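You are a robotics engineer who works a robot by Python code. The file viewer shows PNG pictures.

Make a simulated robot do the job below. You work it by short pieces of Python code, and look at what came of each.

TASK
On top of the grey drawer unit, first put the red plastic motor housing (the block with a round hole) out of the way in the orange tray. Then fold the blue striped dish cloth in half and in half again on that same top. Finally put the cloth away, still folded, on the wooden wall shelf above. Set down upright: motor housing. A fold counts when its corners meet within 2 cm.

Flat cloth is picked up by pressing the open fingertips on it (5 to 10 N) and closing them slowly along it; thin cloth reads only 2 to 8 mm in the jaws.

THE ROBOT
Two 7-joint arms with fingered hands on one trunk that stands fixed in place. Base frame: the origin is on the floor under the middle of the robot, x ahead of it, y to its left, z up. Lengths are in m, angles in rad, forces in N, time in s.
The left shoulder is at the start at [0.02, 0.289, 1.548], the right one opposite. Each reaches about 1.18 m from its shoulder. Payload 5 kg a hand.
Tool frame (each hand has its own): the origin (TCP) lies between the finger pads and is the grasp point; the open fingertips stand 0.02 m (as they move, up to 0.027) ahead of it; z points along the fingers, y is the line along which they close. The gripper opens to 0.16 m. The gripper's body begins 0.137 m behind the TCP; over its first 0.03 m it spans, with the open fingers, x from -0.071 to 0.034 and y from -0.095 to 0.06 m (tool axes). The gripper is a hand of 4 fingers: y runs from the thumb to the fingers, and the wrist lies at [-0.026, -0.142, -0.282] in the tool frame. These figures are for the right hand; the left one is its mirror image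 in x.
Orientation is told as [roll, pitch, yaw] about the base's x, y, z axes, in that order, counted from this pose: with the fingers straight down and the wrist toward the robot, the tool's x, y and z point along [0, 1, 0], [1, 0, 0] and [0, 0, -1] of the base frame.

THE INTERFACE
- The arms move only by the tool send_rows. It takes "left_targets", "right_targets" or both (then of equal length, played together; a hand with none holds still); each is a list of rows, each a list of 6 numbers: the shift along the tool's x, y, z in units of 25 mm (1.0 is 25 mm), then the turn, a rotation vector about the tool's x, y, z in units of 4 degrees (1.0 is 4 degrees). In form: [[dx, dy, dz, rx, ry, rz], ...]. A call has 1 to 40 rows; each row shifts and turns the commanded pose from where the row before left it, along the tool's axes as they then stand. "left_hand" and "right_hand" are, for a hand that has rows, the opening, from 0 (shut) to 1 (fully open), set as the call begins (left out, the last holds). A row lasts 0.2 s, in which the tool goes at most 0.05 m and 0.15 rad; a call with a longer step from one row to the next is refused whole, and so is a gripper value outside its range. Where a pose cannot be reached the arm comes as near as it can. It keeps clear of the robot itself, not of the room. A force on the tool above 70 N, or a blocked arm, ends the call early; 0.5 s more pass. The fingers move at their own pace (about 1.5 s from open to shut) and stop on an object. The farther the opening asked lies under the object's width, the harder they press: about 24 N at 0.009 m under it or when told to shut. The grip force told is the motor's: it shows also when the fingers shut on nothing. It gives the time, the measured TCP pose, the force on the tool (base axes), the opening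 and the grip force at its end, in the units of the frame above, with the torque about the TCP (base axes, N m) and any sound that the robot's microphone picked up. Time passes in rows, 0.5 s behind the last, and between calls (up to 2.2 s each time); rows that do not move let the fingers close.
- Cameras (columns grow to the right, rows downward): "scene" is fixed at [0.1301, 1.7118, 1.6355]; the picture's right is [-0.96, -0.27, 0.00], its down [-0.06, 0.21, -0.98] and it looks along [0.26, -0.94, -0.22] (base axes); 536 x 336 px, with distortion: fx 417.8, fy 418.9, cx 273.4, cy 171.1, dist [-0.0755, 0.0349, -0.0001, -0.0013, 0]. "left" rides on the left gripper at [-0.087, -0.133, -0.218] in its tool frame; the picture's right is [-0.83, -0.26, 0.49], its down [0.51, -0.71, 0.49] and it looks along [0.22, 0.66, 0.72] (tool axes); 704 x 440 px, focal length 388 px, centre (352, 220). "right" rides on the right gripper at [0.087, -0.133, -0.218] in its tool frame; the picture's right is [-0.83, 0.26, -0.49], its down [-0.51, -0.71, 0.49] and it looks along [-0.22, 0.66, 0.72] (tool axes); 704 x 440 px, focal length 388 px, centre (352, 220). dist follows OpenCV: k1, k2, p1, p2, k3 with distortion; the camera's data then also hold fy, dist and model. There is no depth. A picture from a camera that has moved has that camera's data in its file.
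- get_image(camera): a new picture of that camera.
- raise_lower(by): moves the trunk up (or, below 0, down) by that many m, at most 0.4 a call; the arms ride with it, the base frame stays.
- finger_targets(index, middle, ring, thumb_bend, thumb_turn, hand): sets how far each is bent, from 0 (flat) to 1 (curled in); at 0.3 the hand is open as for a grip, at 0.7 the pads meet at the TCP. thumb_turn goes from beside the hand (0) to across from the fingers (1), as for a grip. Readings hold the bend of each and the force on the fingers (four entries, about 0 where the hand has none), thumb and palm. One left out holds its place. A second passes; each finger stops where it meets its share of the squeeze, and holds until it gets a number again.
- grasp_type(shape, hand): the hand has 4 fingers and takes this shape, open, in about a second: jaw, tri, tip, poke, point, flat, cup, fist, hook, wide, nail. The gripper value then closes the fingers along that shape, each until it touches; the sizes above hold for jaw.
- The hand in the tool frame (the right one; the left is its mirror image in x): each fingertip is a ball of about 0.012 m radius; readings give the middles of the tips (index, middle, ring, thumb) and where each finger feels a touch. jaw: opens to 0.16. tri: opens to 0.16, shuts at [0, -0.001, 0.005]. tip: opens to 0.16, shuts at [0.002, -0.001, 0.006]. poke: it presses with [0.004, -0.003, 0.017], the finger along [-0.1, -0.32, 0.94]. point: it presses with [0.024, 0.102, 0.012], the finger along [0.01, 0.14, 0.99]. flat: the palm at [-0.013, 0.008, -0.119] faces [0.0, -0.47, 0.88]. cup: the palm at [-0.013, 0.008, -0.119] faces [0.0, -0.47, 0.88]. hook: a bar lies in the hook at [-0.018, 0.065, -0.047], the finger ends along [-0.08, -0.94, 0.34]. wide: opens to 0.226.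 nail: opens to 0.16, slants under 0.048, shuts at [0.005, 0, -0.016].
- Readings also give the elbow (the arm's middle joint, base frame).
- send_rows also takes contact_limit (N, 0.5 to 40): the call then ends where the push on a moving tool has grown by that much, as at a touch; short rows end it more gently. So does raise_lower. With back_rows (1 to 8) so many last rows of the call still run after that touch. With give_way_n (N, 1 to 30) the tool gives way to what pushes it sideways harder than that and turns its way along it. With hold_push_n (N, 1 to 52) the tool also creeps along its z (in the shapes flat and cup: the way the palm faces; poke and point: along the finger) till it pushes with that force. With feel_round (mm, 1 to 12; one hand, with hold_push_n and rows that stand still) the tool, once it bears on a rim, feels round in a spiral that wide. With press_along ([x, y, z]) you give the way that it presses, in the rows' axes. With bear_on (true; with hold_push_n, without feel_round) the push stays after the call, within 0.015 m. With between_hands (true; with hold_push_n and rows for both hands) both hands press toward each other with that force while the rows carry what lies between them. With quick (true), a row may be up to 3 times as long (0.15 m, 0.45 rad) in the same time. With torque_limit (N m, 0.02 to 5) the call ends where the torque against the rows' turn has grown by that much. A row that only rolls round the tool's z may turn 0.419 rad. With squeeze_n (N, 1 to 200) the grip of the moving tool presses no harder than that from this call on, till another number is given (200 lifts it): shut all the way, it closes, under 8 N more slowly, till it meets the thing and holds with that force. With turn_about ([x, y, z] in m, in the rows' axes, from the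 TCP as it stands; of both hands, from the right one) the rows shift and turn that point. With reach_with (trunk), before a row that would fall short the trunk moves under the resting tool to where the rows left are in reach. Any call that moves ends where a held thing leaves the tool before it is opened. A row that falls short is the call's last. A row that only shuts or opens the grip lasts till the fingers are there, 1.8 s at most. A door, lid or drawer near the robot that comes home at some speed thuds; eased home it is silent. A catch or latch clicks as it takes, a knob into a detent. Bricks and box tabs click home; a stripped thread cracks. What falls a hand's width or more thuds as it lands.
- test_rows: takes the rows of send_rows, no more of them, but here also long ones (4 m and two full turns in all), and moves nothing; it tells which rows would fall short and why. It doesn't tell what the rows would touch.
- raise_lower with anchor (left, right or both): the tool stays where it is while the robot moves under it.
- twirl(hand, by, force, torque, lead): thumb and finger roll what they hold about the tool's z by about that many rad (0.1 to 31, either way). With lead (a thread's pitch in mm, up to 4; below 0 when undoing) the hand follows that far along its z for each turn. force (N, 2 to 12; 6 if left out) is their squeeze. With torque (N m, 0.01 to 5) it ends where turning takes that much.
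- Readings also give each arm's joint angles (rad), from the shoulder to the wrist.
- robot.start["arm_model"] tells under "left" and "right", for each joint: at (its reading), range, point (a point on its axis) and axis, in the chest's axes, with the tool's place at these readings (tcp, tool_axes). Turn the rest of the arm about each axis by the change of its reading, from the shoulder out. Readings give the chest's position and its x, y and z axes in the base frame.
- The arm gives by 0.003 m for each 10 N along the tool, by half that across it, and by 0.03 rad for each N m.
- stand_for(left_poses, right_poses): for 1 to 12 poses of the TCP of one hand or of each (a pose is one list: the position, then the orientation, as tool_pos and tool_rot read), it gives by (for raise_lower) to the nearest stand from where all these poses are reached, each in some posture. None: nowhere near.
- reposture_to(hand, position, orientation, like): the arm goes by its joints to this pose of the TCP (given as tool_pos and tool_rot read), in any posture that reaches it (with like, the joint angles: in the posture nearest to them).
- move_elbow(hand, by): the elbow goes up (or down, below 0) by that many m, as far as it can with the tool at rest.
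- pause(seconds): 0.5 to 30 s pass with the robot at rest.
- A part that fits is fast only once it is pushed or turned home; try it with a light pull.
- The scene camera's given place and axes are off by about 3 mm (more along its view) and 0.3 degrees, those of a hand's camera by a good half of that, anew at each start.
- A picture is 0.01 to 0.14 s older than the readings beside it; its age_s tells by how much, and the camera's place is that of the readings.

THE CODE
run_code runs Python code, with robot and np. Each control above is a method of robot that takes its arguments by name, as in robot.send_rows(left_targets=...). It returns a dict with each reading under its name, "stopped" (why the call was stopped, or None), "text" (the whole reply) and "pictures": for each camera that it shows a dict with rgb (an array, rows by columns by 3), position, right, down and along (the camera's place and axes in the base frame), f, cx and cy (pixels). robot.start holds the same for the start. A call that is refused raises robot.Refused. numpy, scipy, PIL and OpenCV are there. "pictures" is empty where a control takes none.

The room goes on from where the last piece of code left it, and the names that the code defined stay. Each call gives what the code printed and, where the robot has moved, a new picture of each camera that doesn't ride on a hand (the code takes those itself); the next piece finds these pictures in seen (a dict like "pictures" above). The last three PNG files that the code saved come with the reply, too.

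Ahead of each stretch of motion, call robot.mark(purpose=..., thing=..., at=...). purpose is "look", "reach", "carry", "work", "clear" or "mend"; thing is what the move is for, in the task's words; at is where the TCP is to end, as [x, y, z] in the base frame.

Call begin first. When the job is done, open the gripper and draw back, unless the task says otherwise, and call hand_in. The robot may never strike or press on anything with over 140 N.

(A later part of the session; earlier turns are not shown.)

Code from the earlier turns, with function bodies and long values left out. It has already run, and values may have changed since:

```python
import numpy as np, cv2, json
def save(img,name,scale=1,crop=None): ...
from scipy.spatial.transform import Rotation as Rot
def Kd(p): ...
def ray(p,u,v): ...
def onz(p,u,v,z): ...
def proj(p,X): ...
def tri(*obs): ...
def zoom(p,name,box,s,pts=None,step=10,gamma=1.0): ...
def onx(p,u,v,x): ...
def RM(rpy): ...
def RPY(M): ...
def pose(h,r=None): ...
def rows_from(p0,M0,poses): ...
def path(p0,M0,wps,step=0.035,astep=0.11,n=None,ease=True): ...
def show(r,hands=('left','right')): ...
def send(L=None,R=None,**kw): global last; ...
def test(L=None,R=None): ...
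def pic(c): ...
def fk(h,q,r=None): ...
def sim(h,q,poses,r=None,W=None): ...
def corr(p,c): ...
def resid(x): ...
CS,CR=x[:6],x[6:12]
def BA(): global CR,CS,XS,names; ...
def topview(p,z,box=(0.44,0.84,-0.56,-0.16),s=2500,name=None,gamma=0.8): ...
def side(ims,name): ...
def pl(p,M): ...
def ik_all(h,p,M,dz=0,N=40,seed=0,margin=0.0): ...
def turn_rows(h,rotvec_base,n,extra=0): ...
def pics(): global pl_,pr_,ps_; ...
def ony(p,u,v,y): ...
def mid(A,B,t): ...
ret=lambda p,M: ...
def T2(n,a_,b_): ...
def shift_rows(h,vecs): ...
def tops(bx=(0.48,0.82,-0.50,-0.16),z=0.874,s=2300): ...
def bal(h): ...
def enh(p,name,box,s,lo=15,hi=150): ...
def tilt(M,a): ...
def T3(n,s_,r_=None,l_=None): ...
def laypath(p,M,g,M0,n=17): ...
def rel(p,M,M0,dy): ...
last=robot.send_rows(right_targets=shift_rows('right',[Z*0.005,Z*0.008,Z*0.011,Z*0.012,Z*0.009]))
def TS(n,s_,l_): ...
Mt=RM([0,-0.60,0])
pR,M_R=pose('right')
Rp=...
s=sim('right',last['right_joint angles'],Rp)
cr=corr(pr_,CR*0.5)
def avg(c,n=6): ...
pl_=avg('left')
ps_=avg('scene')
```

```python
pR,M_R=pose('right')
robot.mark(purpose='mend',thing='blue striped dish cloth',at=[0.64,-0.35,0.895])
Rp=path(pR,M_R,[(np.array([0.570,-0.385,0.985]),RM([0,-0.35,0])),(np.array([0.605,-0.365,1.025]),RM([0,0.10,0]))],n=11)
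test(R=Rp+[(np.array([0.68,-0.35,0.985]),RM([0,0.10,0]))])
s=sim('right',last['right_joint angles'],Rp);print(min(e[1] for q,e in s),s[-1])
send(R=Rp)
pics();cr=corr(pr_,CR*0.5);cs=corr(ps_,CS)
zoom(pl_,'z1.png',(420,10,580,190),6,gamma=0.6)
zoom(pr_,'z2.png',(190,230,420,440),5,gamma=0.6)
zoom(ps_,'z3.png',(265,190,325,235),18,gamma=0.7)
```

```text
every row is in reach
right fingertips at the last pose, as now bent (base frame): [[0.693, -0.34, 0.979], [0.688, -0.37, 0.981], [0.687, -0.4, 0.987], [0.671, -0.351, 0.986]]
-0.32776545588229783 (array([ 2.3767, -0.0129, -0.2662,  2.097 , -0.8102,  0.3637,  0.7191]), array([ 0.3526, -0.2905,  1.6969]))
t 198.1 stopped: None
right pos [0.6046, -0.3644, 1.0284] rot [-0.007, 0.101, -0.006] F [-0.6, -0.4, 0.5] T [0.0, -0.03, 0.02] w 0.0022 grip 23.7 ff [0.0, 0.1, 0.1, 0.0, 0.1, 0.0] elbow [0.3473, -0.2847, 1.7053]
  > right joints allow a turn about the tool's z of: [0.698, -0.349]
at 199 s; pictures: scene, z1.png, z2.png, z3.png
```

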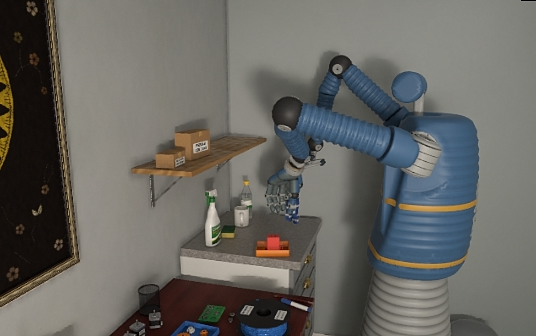

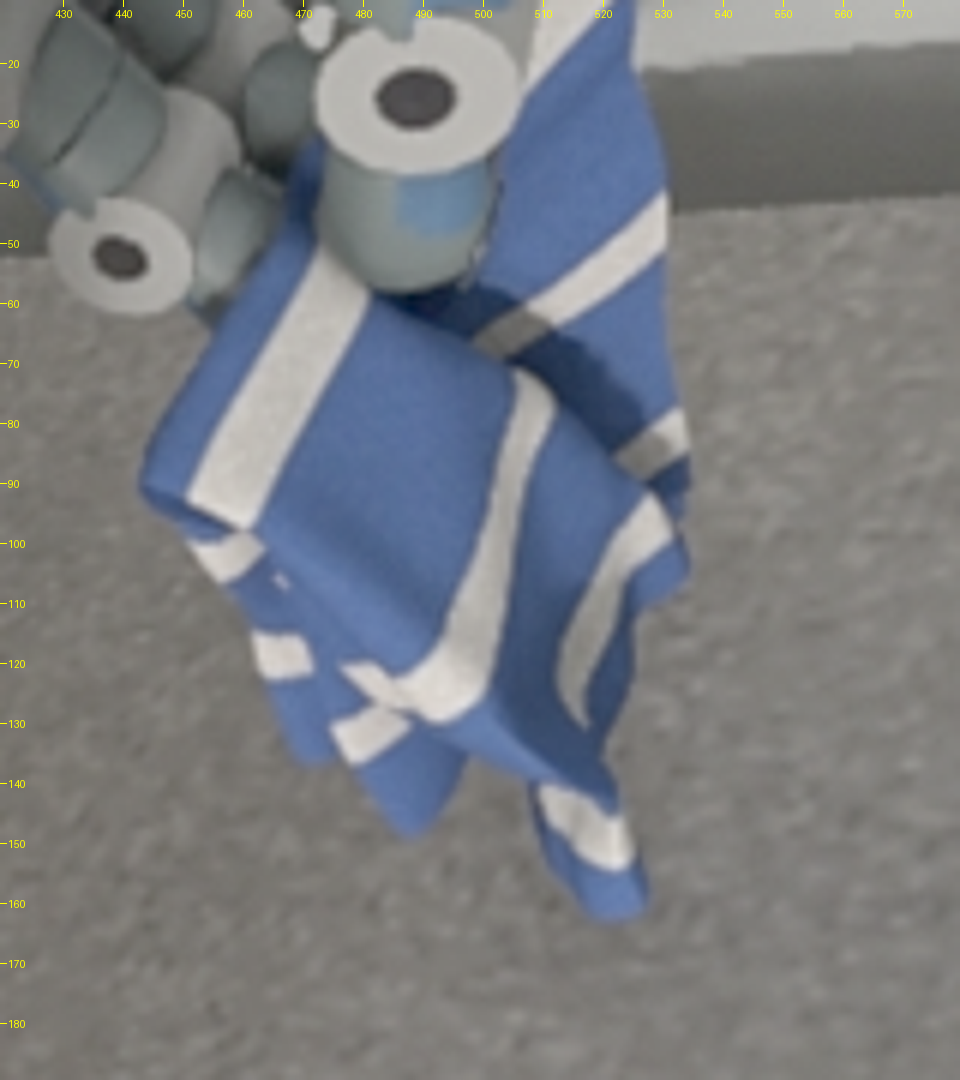

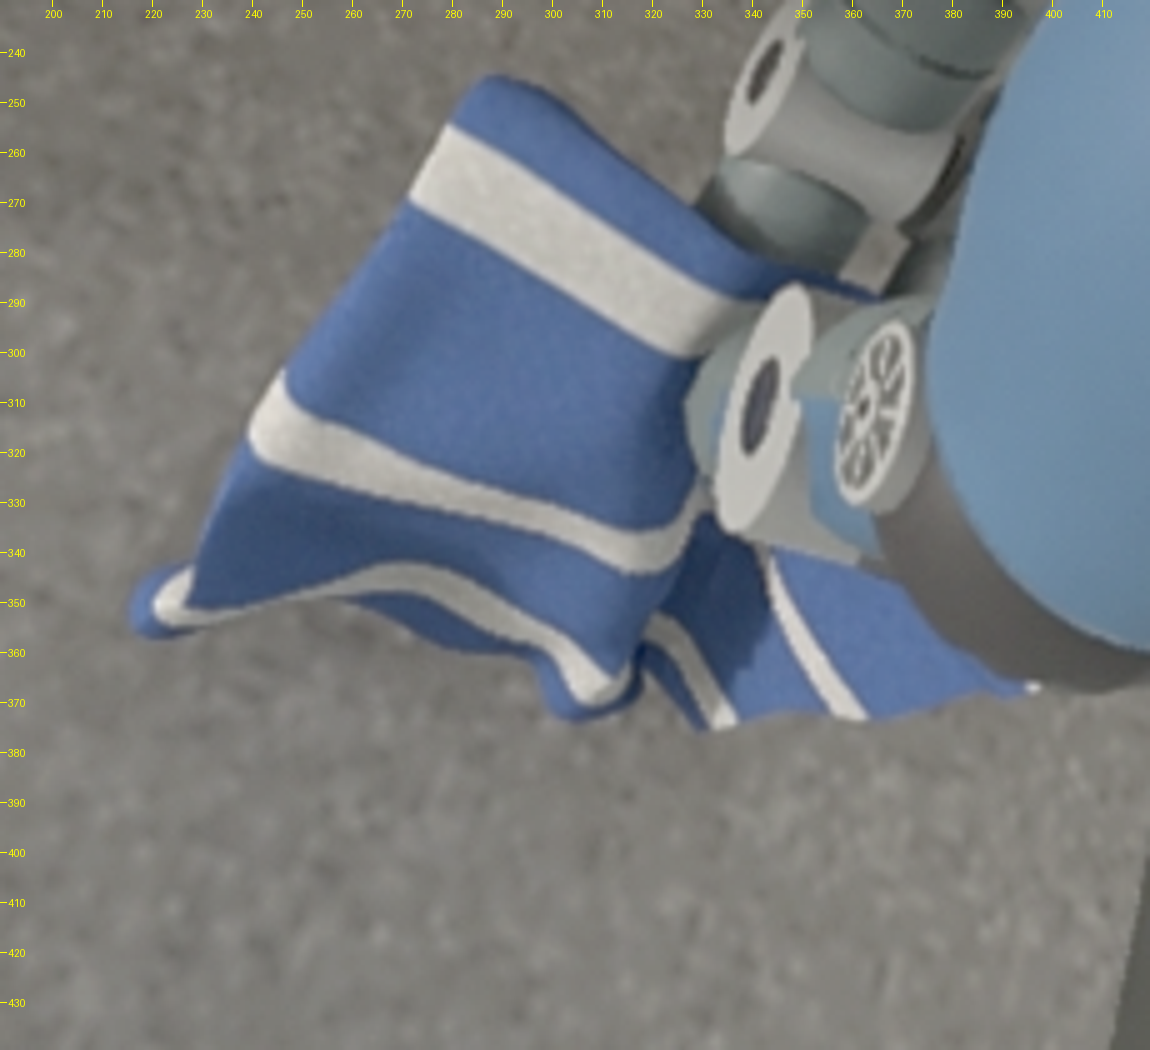

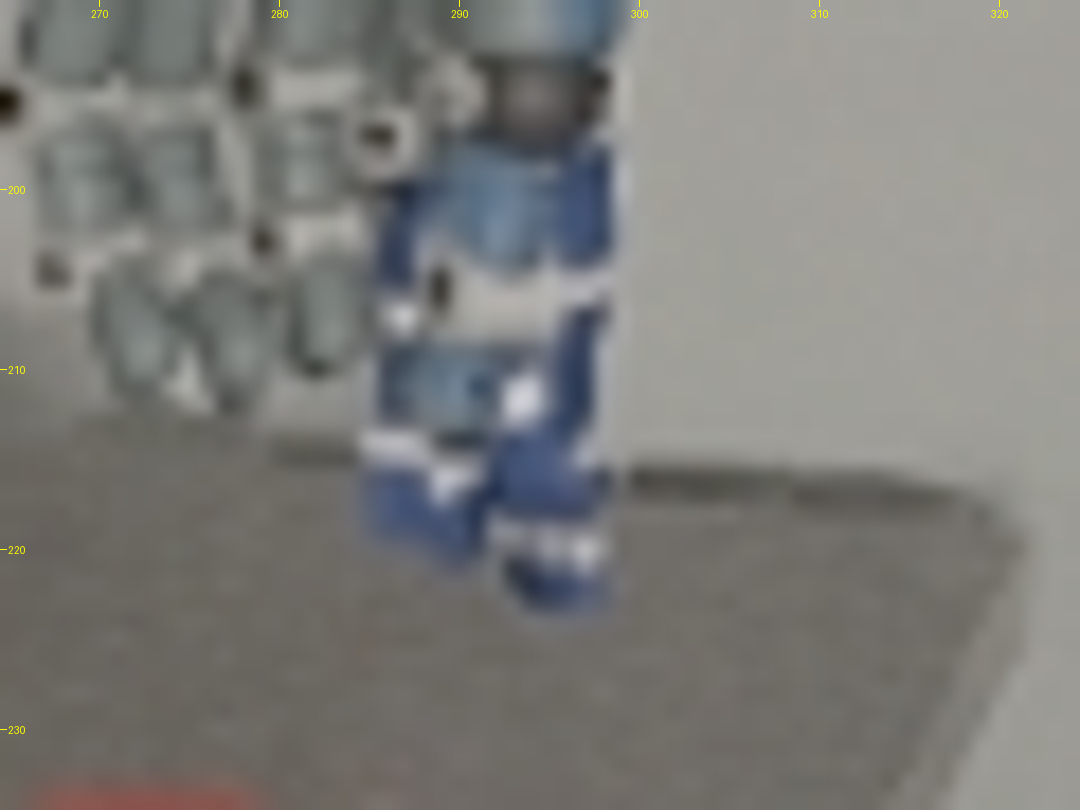

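```python
pR,M_R=pose('right');Mv=RM([0,0.05,0])
Rp=path(pR,M_R,[(np.array([0.618,-0.358,0.998]),Mv),(np.array([0.655,-0.352,0.987]),Mv),(np.array([0.695,-0.35,0.982]),RM([0,0,0]))],n=10)
send(R=Rp)
pics();cr=corr(pr_,CR*0.5);cs=corr(ps_,CS)
zoom(pl_,'z1.png',(350,30,520,210),6,gamma=0.6)
zoom(pr_,'z2.png',(190,230,420,440),5,gamma=0.6)
zoom(ps_,'z3.png',(250,190,310,235),18,gamma=0.7)
```

```text
t 201.8 stopped: None
right pos [0.6973, -0.3507, 0.9808] rot [0.003, -0.006, 0.004] F [-0.1, 0.0, -0.7] T [0.01, -0.06, -0.04] w 0.0022 grip 23.8 ff [0.1, 0.0, 0.1, 0.1, 0.0, 0.0] elbow [0.4012, -0.2607, 1.6383]
  > right joints allow a turn about the tool's z of: [0.698, -3.84]
at 202 s; pictures: scene, z1.png, z2.png, z3.png
```

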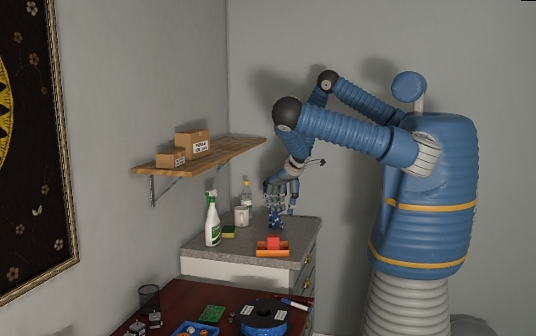

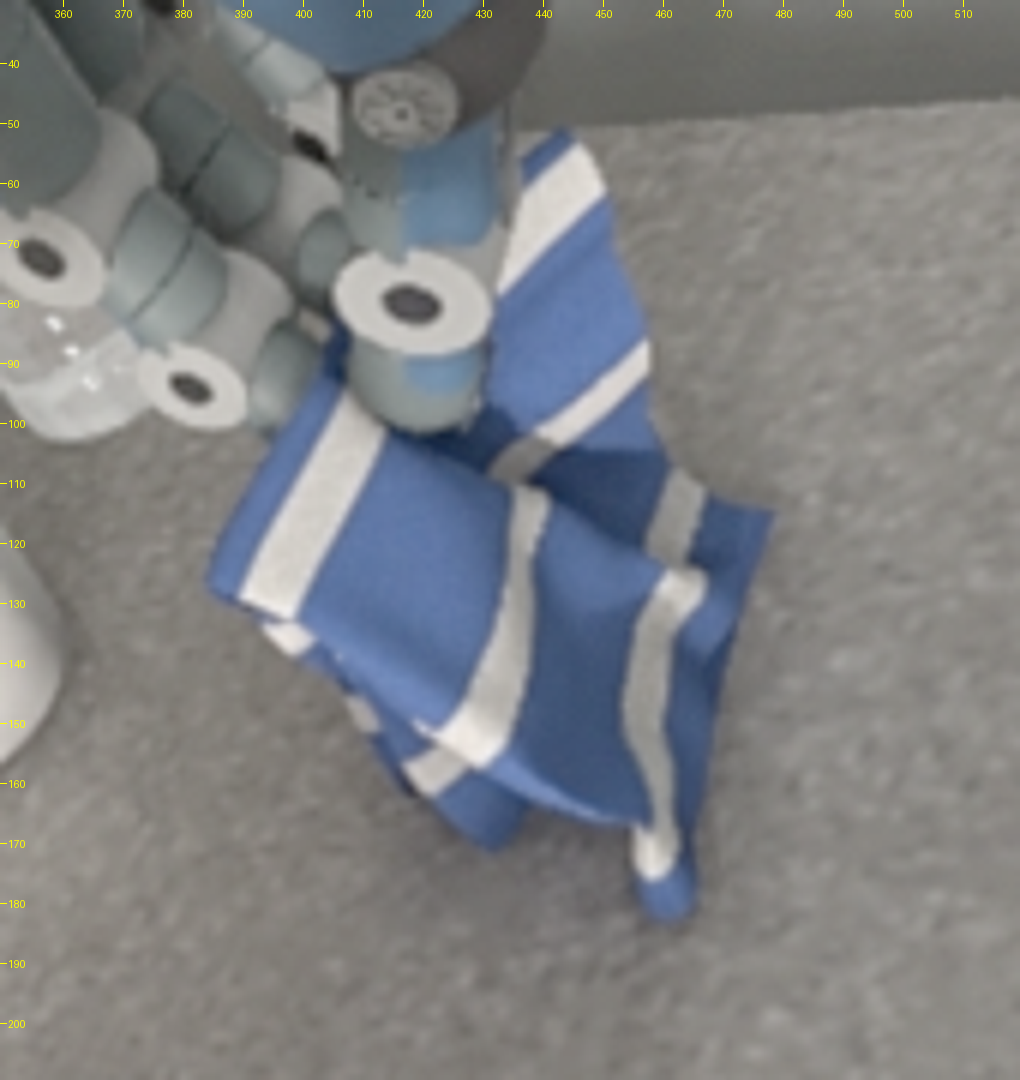

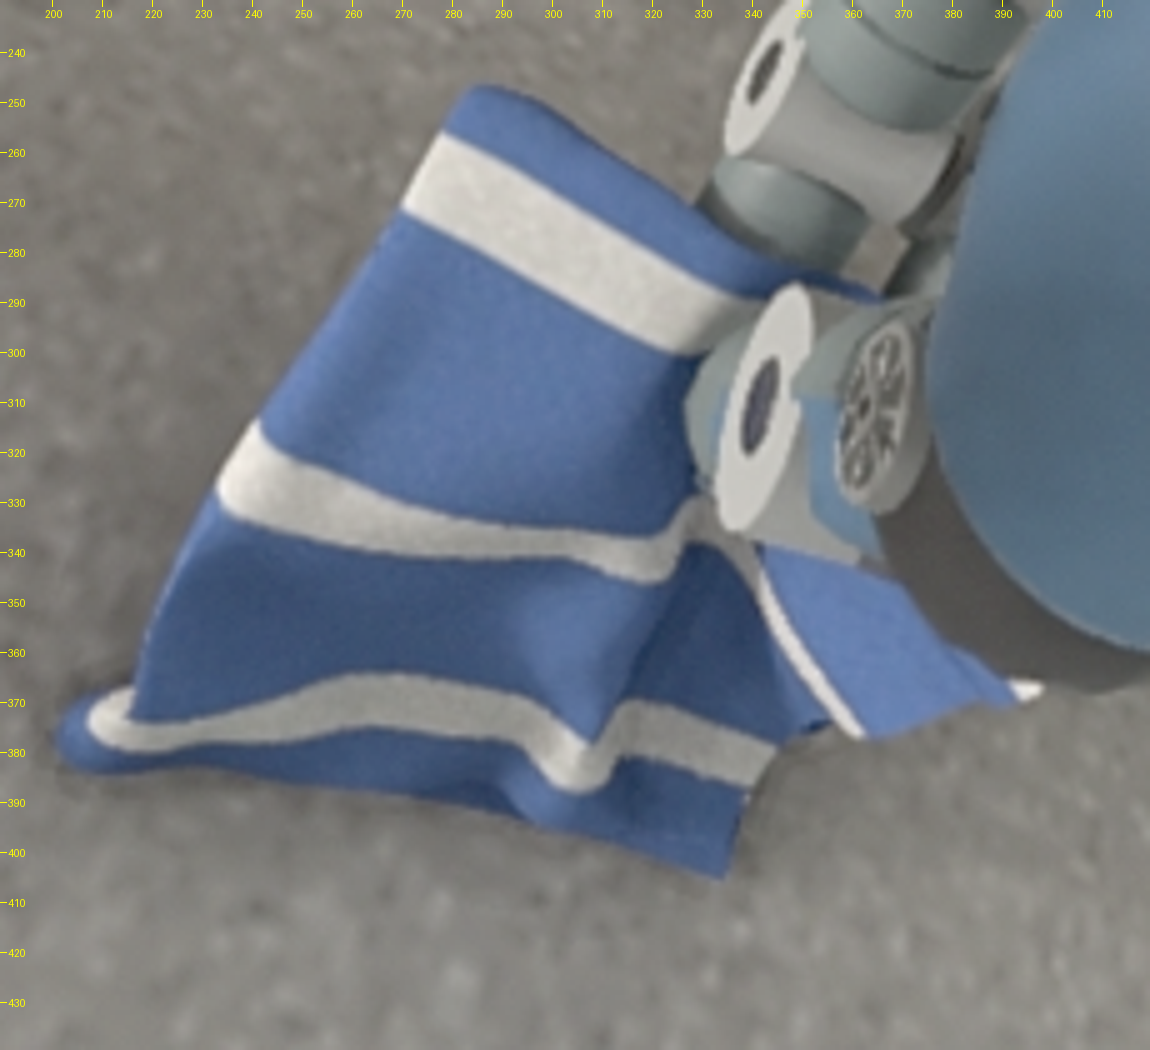

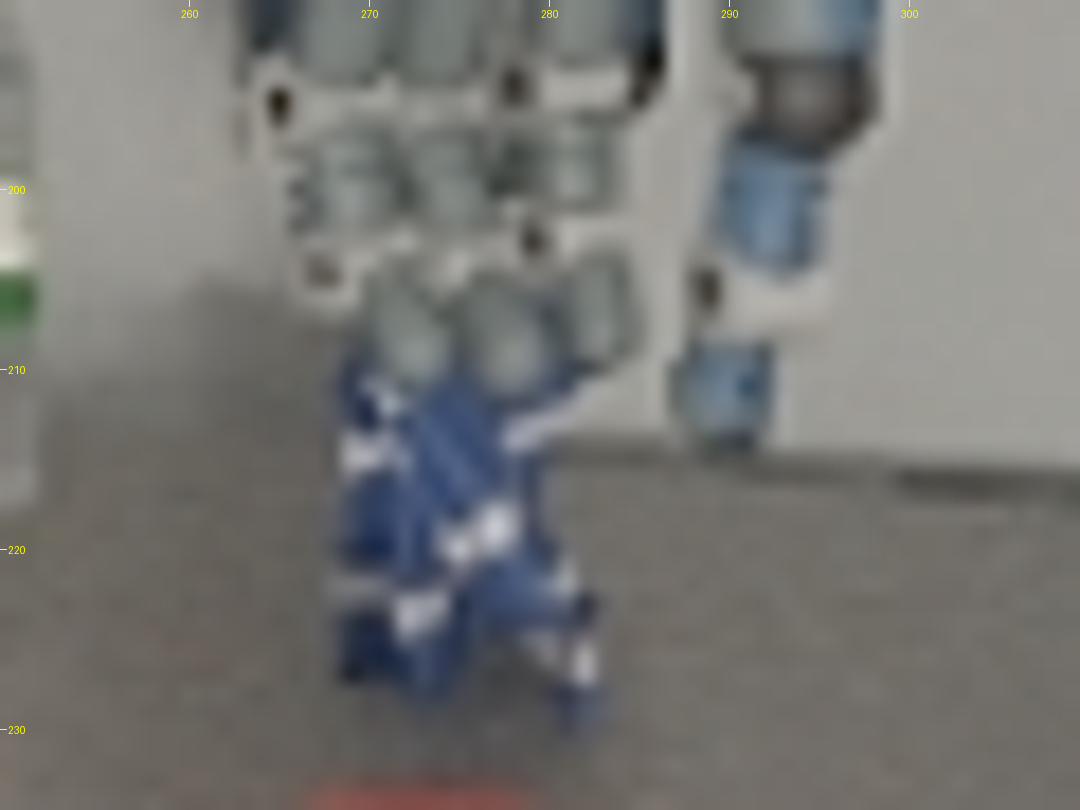

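```python
pR,M_R=pose('right')
Rp=path(pR,M_R,[(np.array([0.688,-0.35,0.978]),RM([0,-0.35,0])),(np.array([0.660,-0.35,0.968]),RM([0,-0.5,0])),(np.array([0.638,-0.35,0.955]),RM([0,-0.5,0]))],n=10)
print(max(np.linalg.norm(Rot.from_matrix(a[1].T@b[1]).as_rotvec()) for a,b in zip(Rp,Rp[1:])))
send(R=Rp)
pics();cr=corr(pr_,CR*0.5);cs=corr(ps_,CS)
zoom(pl_,'z1.png',(400,40,570,220),6,gamma=0.6)
zoom(pr_,'z2.png',(190,230,420,440),5,gamma=0.6)
zoom(ps_,'z3.png',(255,195,315,240),18,gamma=0.7)
```

```text
0.0700432108318309
t 204.7 stopped: None
right pos [0.638, -0.3503, 0.9545] rot [0.003, -0.497, -0.005] F [0.0, 0.2, 0.6] T [-0.01, -0.02, -0.01] w 0.0021 grip 24.0 ff [0.0, 0.1, 0.0, 0.0, 0.0, 0.0] elbow [0.4493, -0.2405, 1.5212]
  > right joints allow a turn about the tool's z of: [6.283, -3.665]
at 205 s; pictures: scene, z1.png, z2.png, z3.png
```

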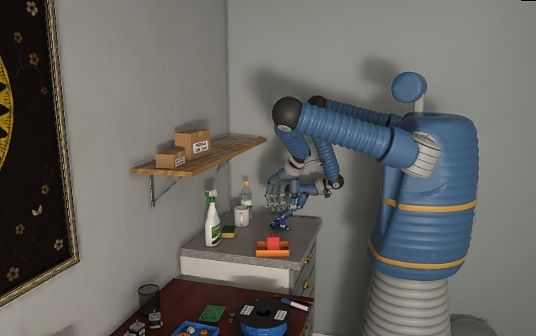

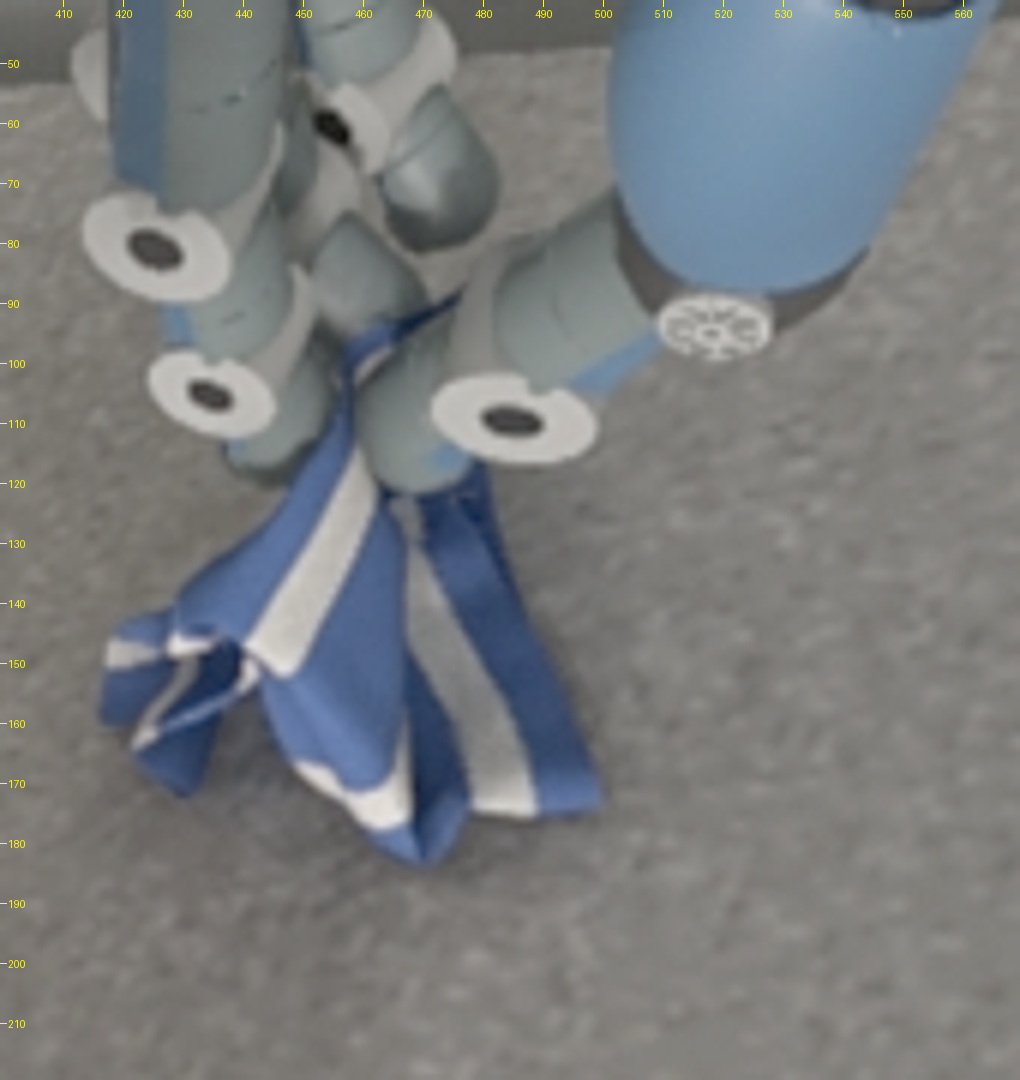

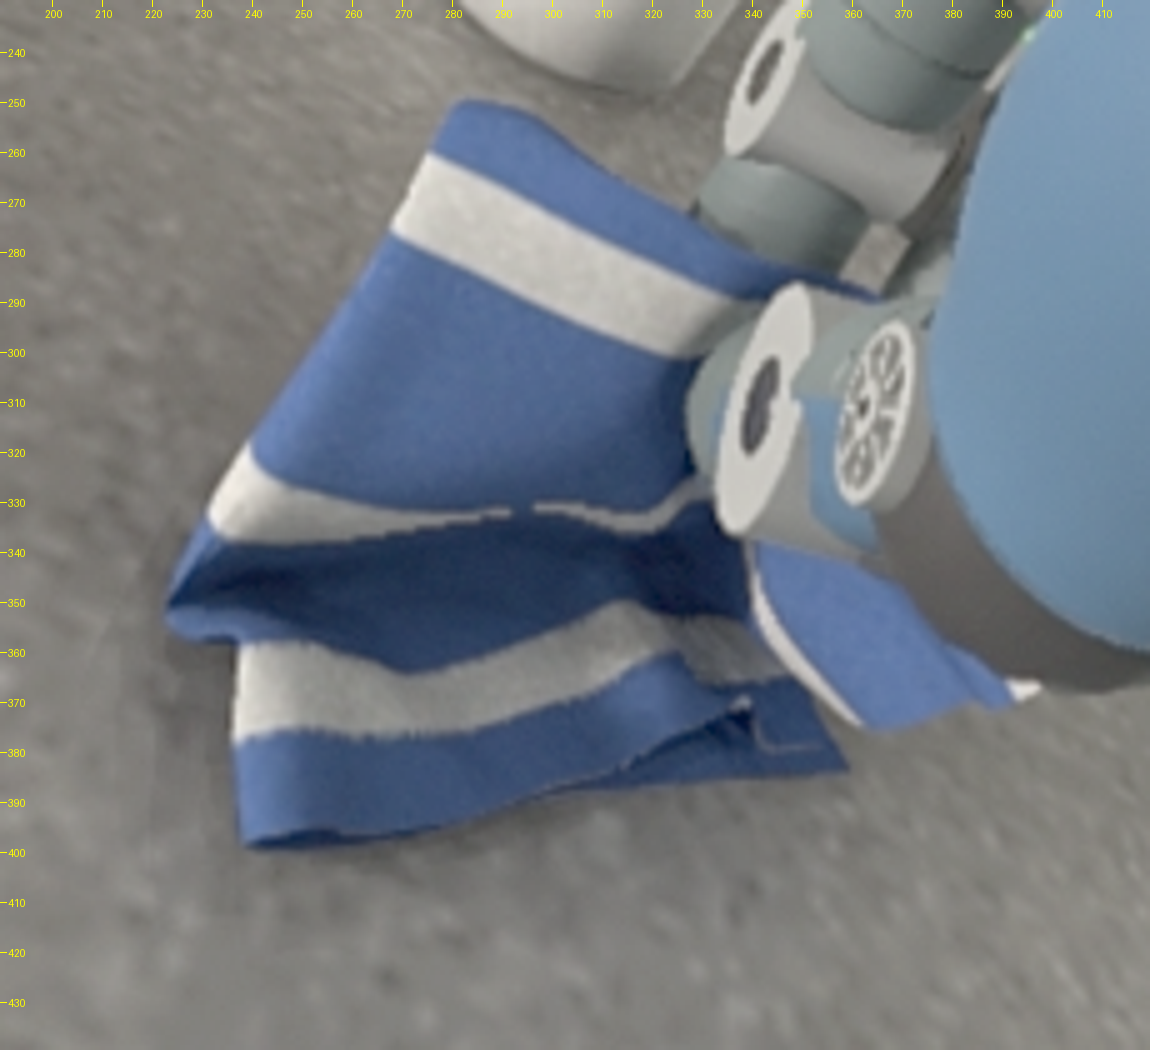

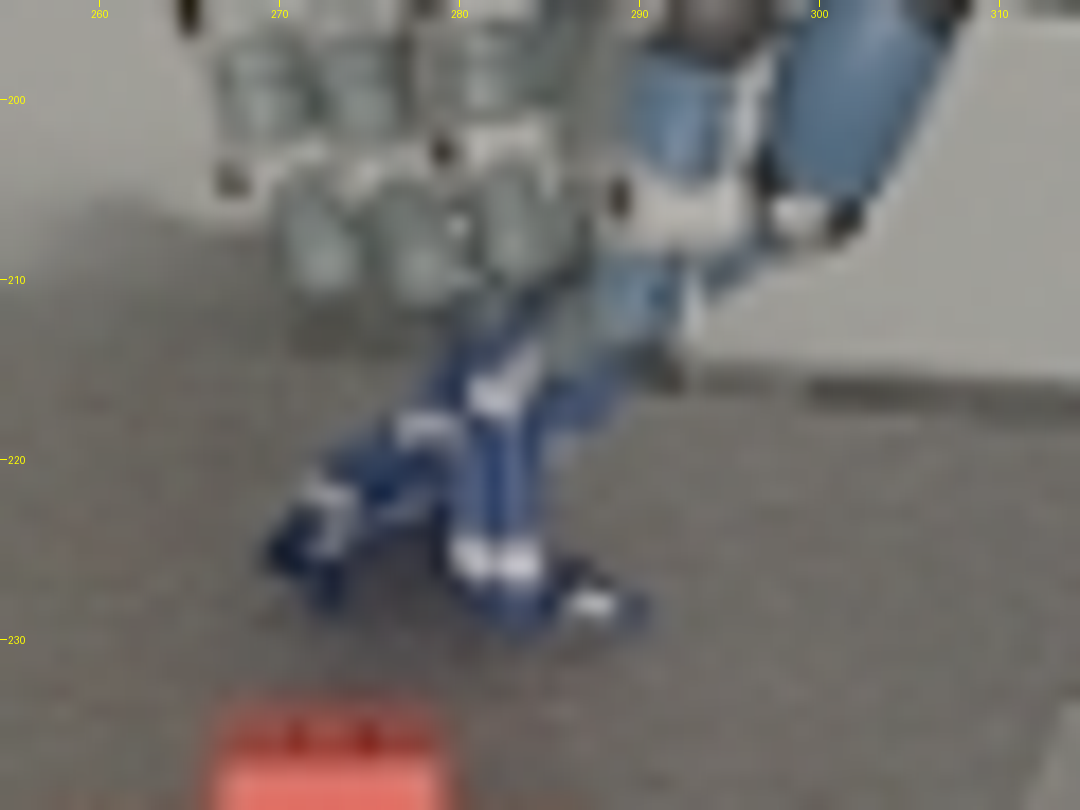

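```python
pR,M_R=pose('right')
Rp=path(pR,M_R,[(np.array([0.645,-0.35,0.930]),RM([0,-0.35,0])),(np.array([0.665,-0.35,0.908]),RM([0,-0.12,0])),(np.array([0.680,-0.35,0.898]),RM([0,0,0]))],n=10)
send(R=Rp)
pics();cr=corr(pr_,CR*0.5);cs=corr(ps_,CS)
zoom(pl_,'z1.png',(340,60,560,220),6,gamma=0.6)
tops(bx=(0.54,0.82,-0.46,-0.24),s=3000)
```

```text
t 207.2 stopped: None
right pos [0.6801, -0.3514, 0.9003] rot [-0.005, 0.001, 0.002] F [0.1, 0.5, 0.4] T [-0.01, -0.02, 0.0] w 0.0021 grip 23.5 ff [0.0, 0.1, 0.1, 0.1, 0.0, 0.0] elbow [0.4309, -0.2566, 1.5722]
  > right joints allow a turn about the tool's z of: [0.698, -3.84]
at 207 s; pictures: scene, r.png, z1.png, t.png
```

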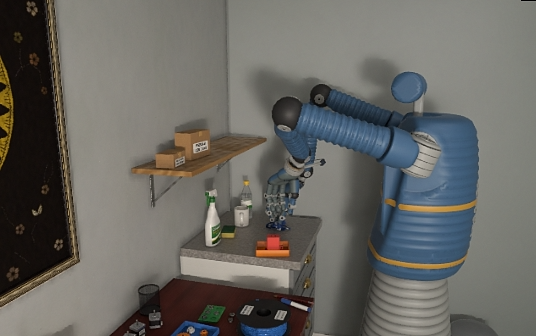

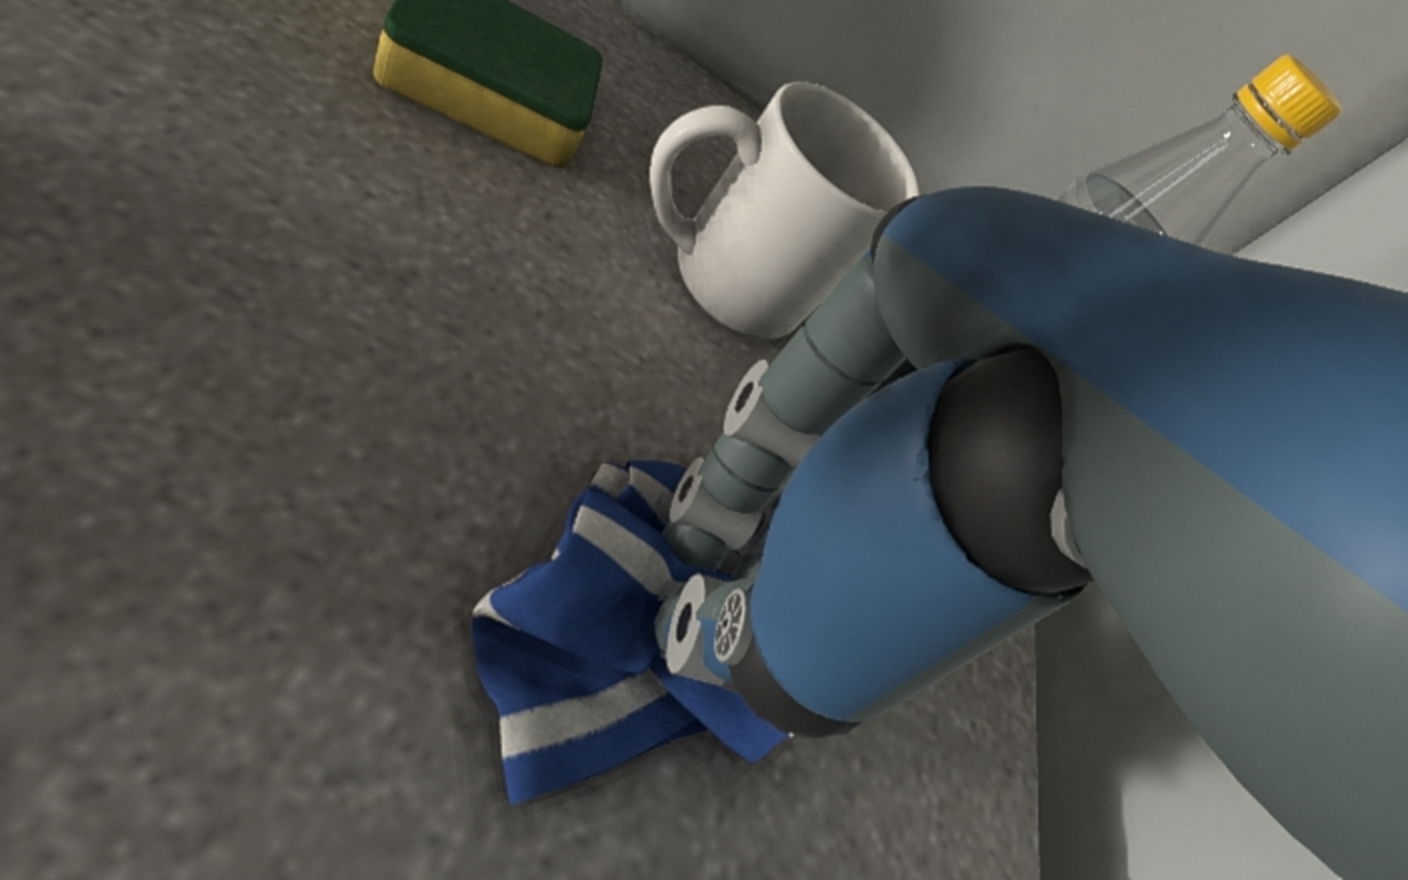

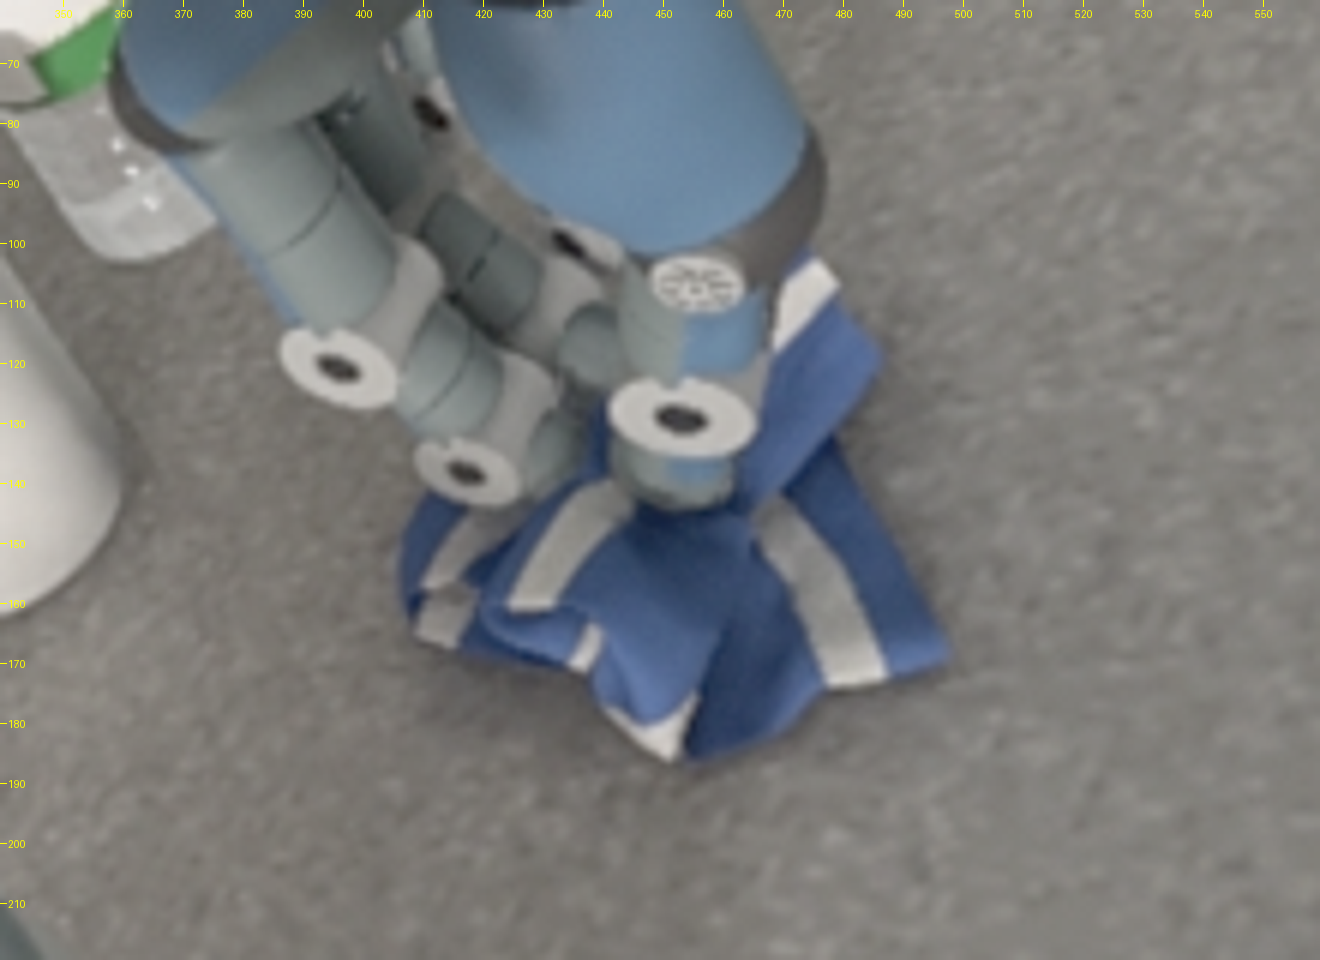

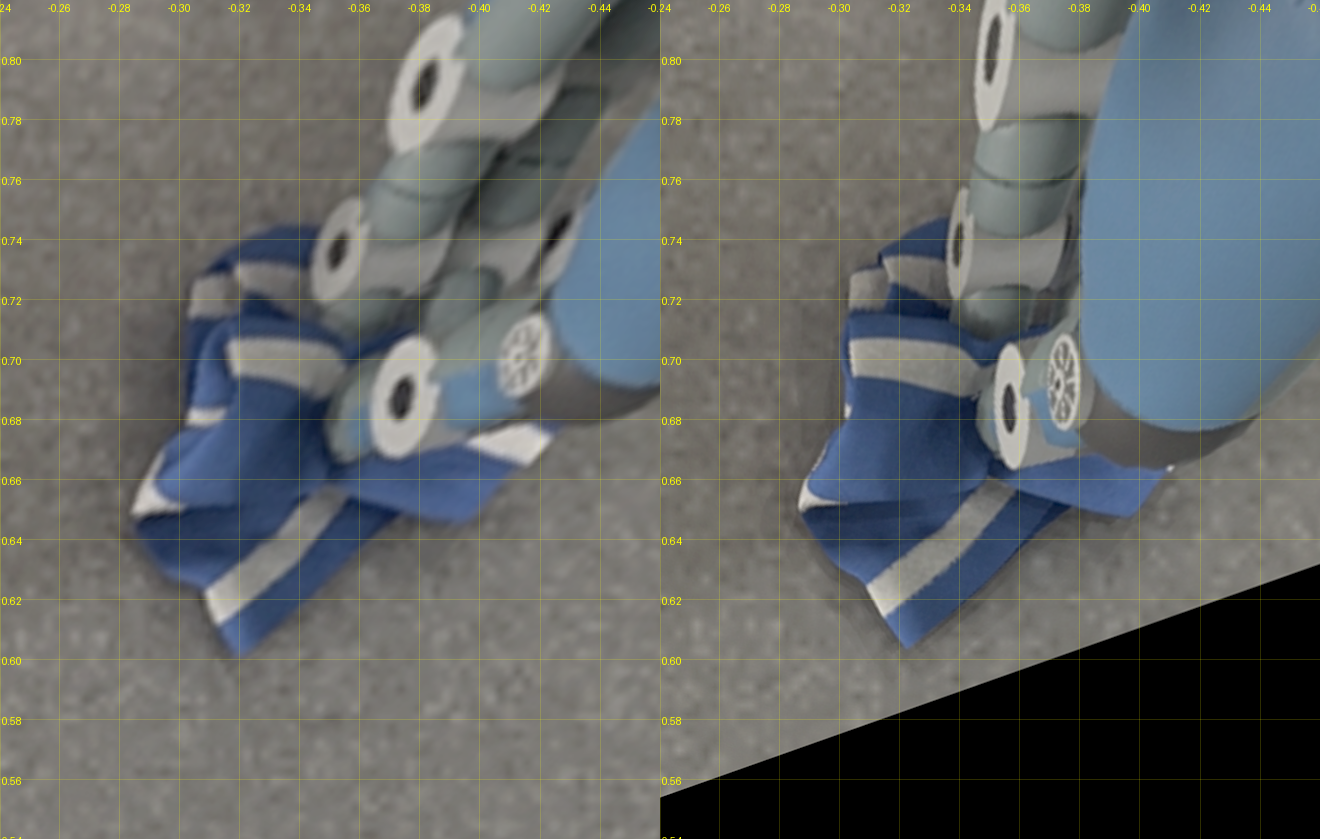

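```python
pR,M_R=pose('right')
Rp=path(pR,M_R,[(np.array([0.690,-0.35,0.930]),RM([0,0,0])),(np.array([0.722,-0.35,0.945]),RM([0,0,0]))],n=7)
send(R=Rp)
pics();cr=corr(pr_,CR*0.5);cs=corr(ps_,CS)
zoom(pl_,'z1.png',(320,60,540,220),6,gamma=0.6)
zoom(ps_,'z3.png',(245,195,305,240),18,gamma=0.7)
tops(bx=(0.54,0.82,-0.46,-0.24),s=3000)
```

```text
t 209.0 stopped: None
right pos [0.7208, -0.3485, 0.9443] rot [0.004, 0.001, 0.003] F [0.4, 0.3, -0.2] T [-0.01, -0.06, -0.02] w 0.0021 grip 23.9 ff [0.0, 0.0, 0.0, 0.0, 0.0, 0.1] elbow [0.4151, -0.2798, 1.6084]
  > right joints allow a turn about the tool's z of: [0.698, -0.349]
at 209 s; pictures: scene, z1.png, z3.png, t.png
```

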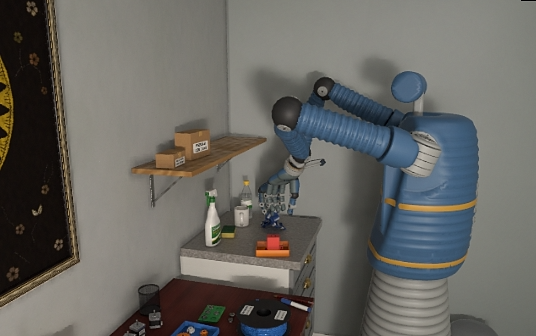

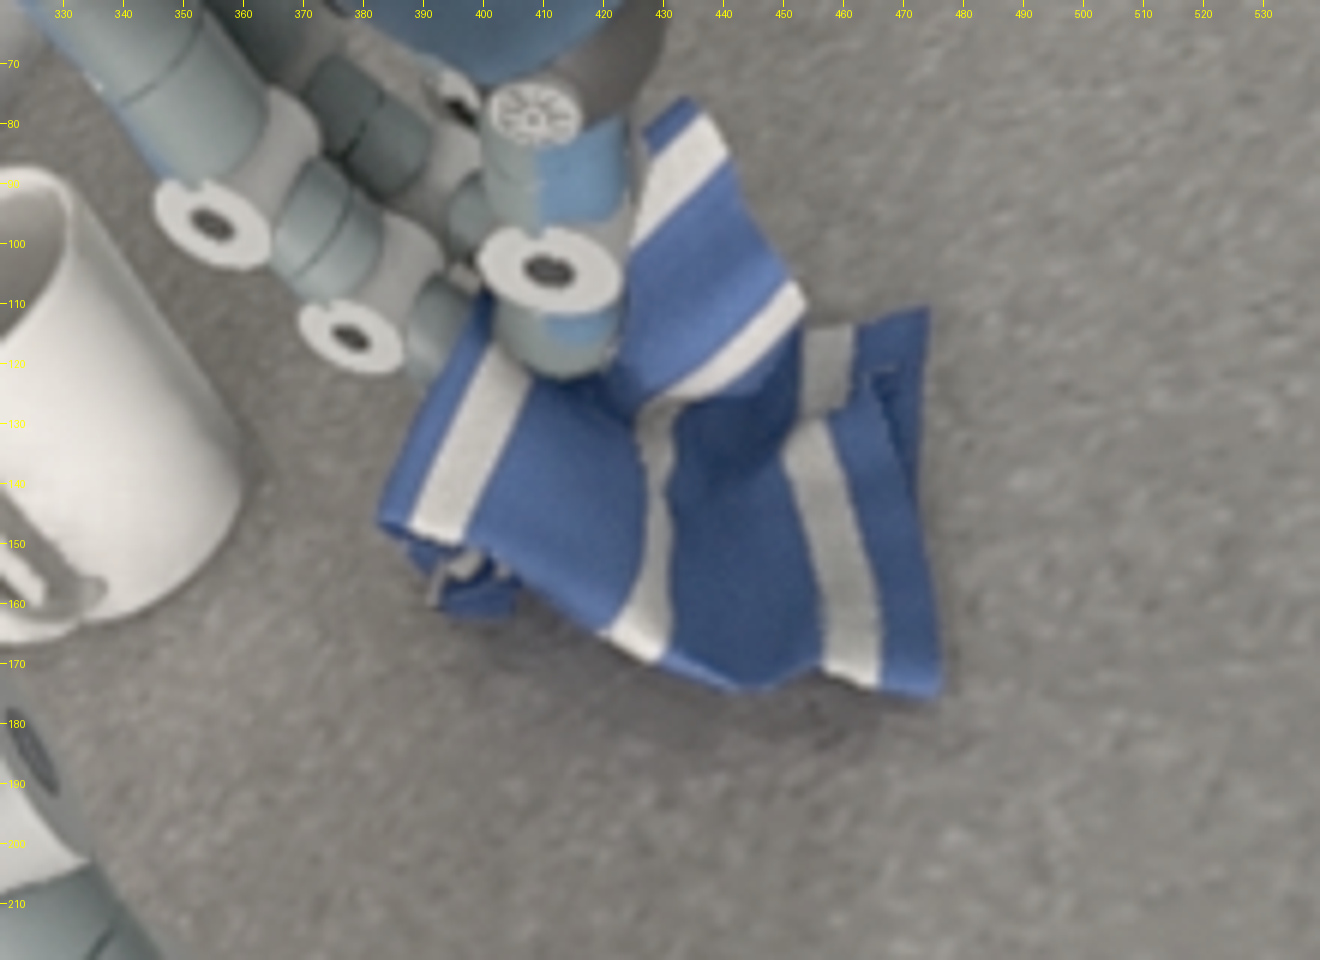

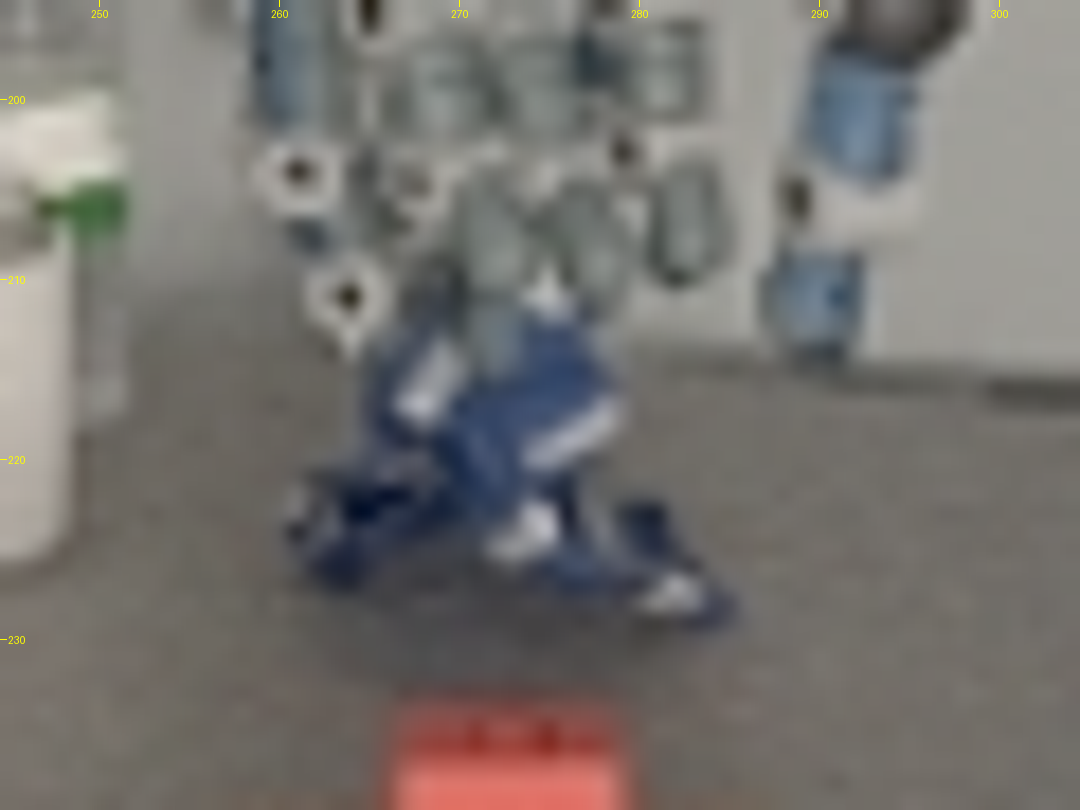

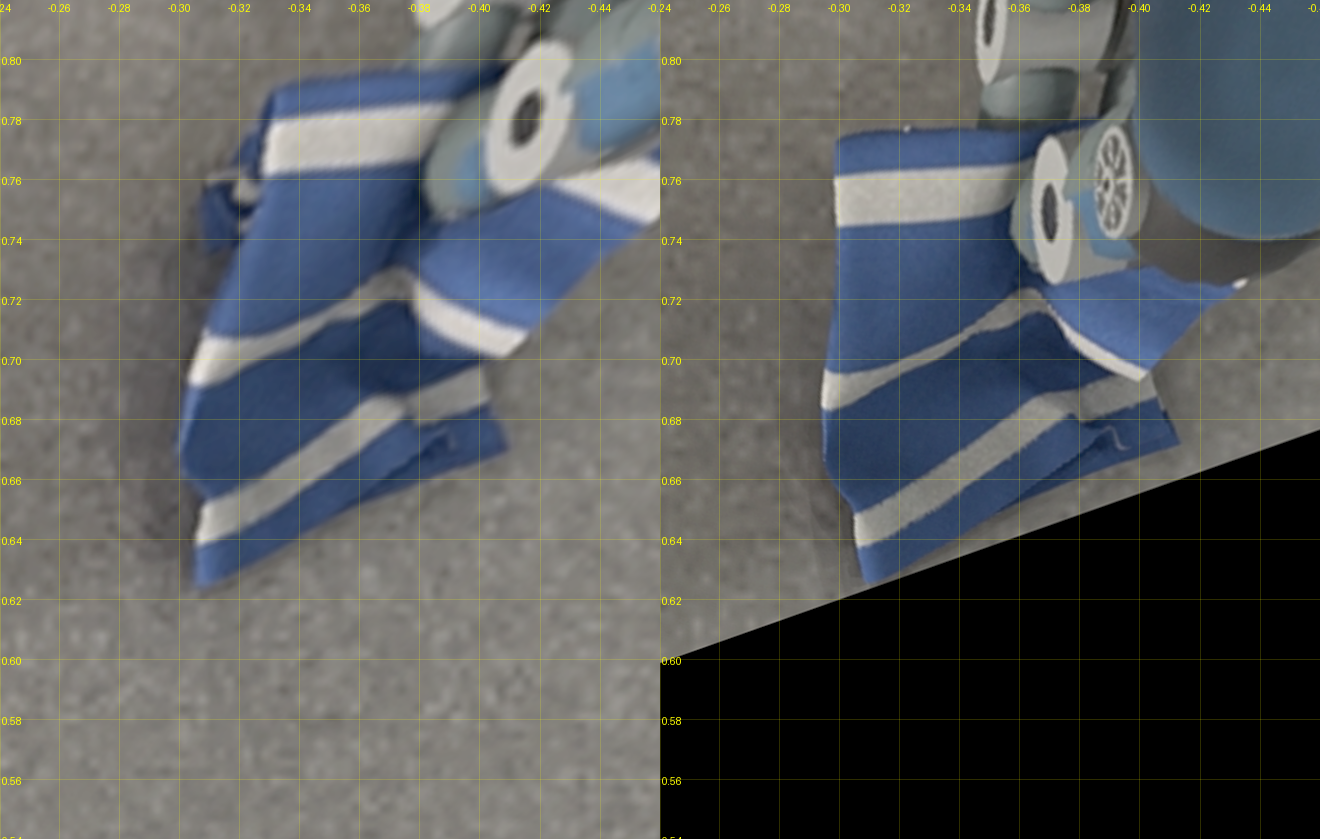

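```python
pR,M_R=pose('right');d=np.radians
Rp=path(pR,M_R,[(np.array([0.722,-0.322,0.922]),RM([0,0,d(22)])),(np.array([0.718,-0.287,0.904]),RM([0,0,d(42)])),(np.array([0.725,-0.262,0.901]),RM([0,0,d(48)]))],n=11)
print(max(np.linalg.norm(Rot.from_matrix(a[1].T@b[1]).as_rotvec()) for a,b in zip(Rp,Rp[1:])))
test(R=Rp)
send(R=Rp)
pics();cr=corr(pr_,CR*0.5);cs=corr(ps_,CS)
tops(bx=(0.56,0.84,-0.42,-0.16),s=2800)
```

```text
0.09073718271869397
every row is in reach
right fingertips at the last pose, as now bent (base frame): [[0.725, -0.246, 0.894], [0.745, -0.269, 0.895], [0.766, -0.291, 0.901], [0.719, -0.27, 0.898]]
t 211.7 stopped: None
right pos [0.7264, -0.2617, 0.8996] rot [-0.006, 0.009, 0.843] F [-0.5, 0.2, 0.4] T [-0.08, 0.08, 0.01] w 0.0021 grip 23.9 ff [0.0, 0.0, 0.0, 0.1, 0.1, 0.0] elbow [0.4392, -0.3546, 1.5482]
  > right joints allow a turn about the tool's z of: [0.175, -1.571]
at 212 s; pictures: scene, l.png, r.png, t.png
```

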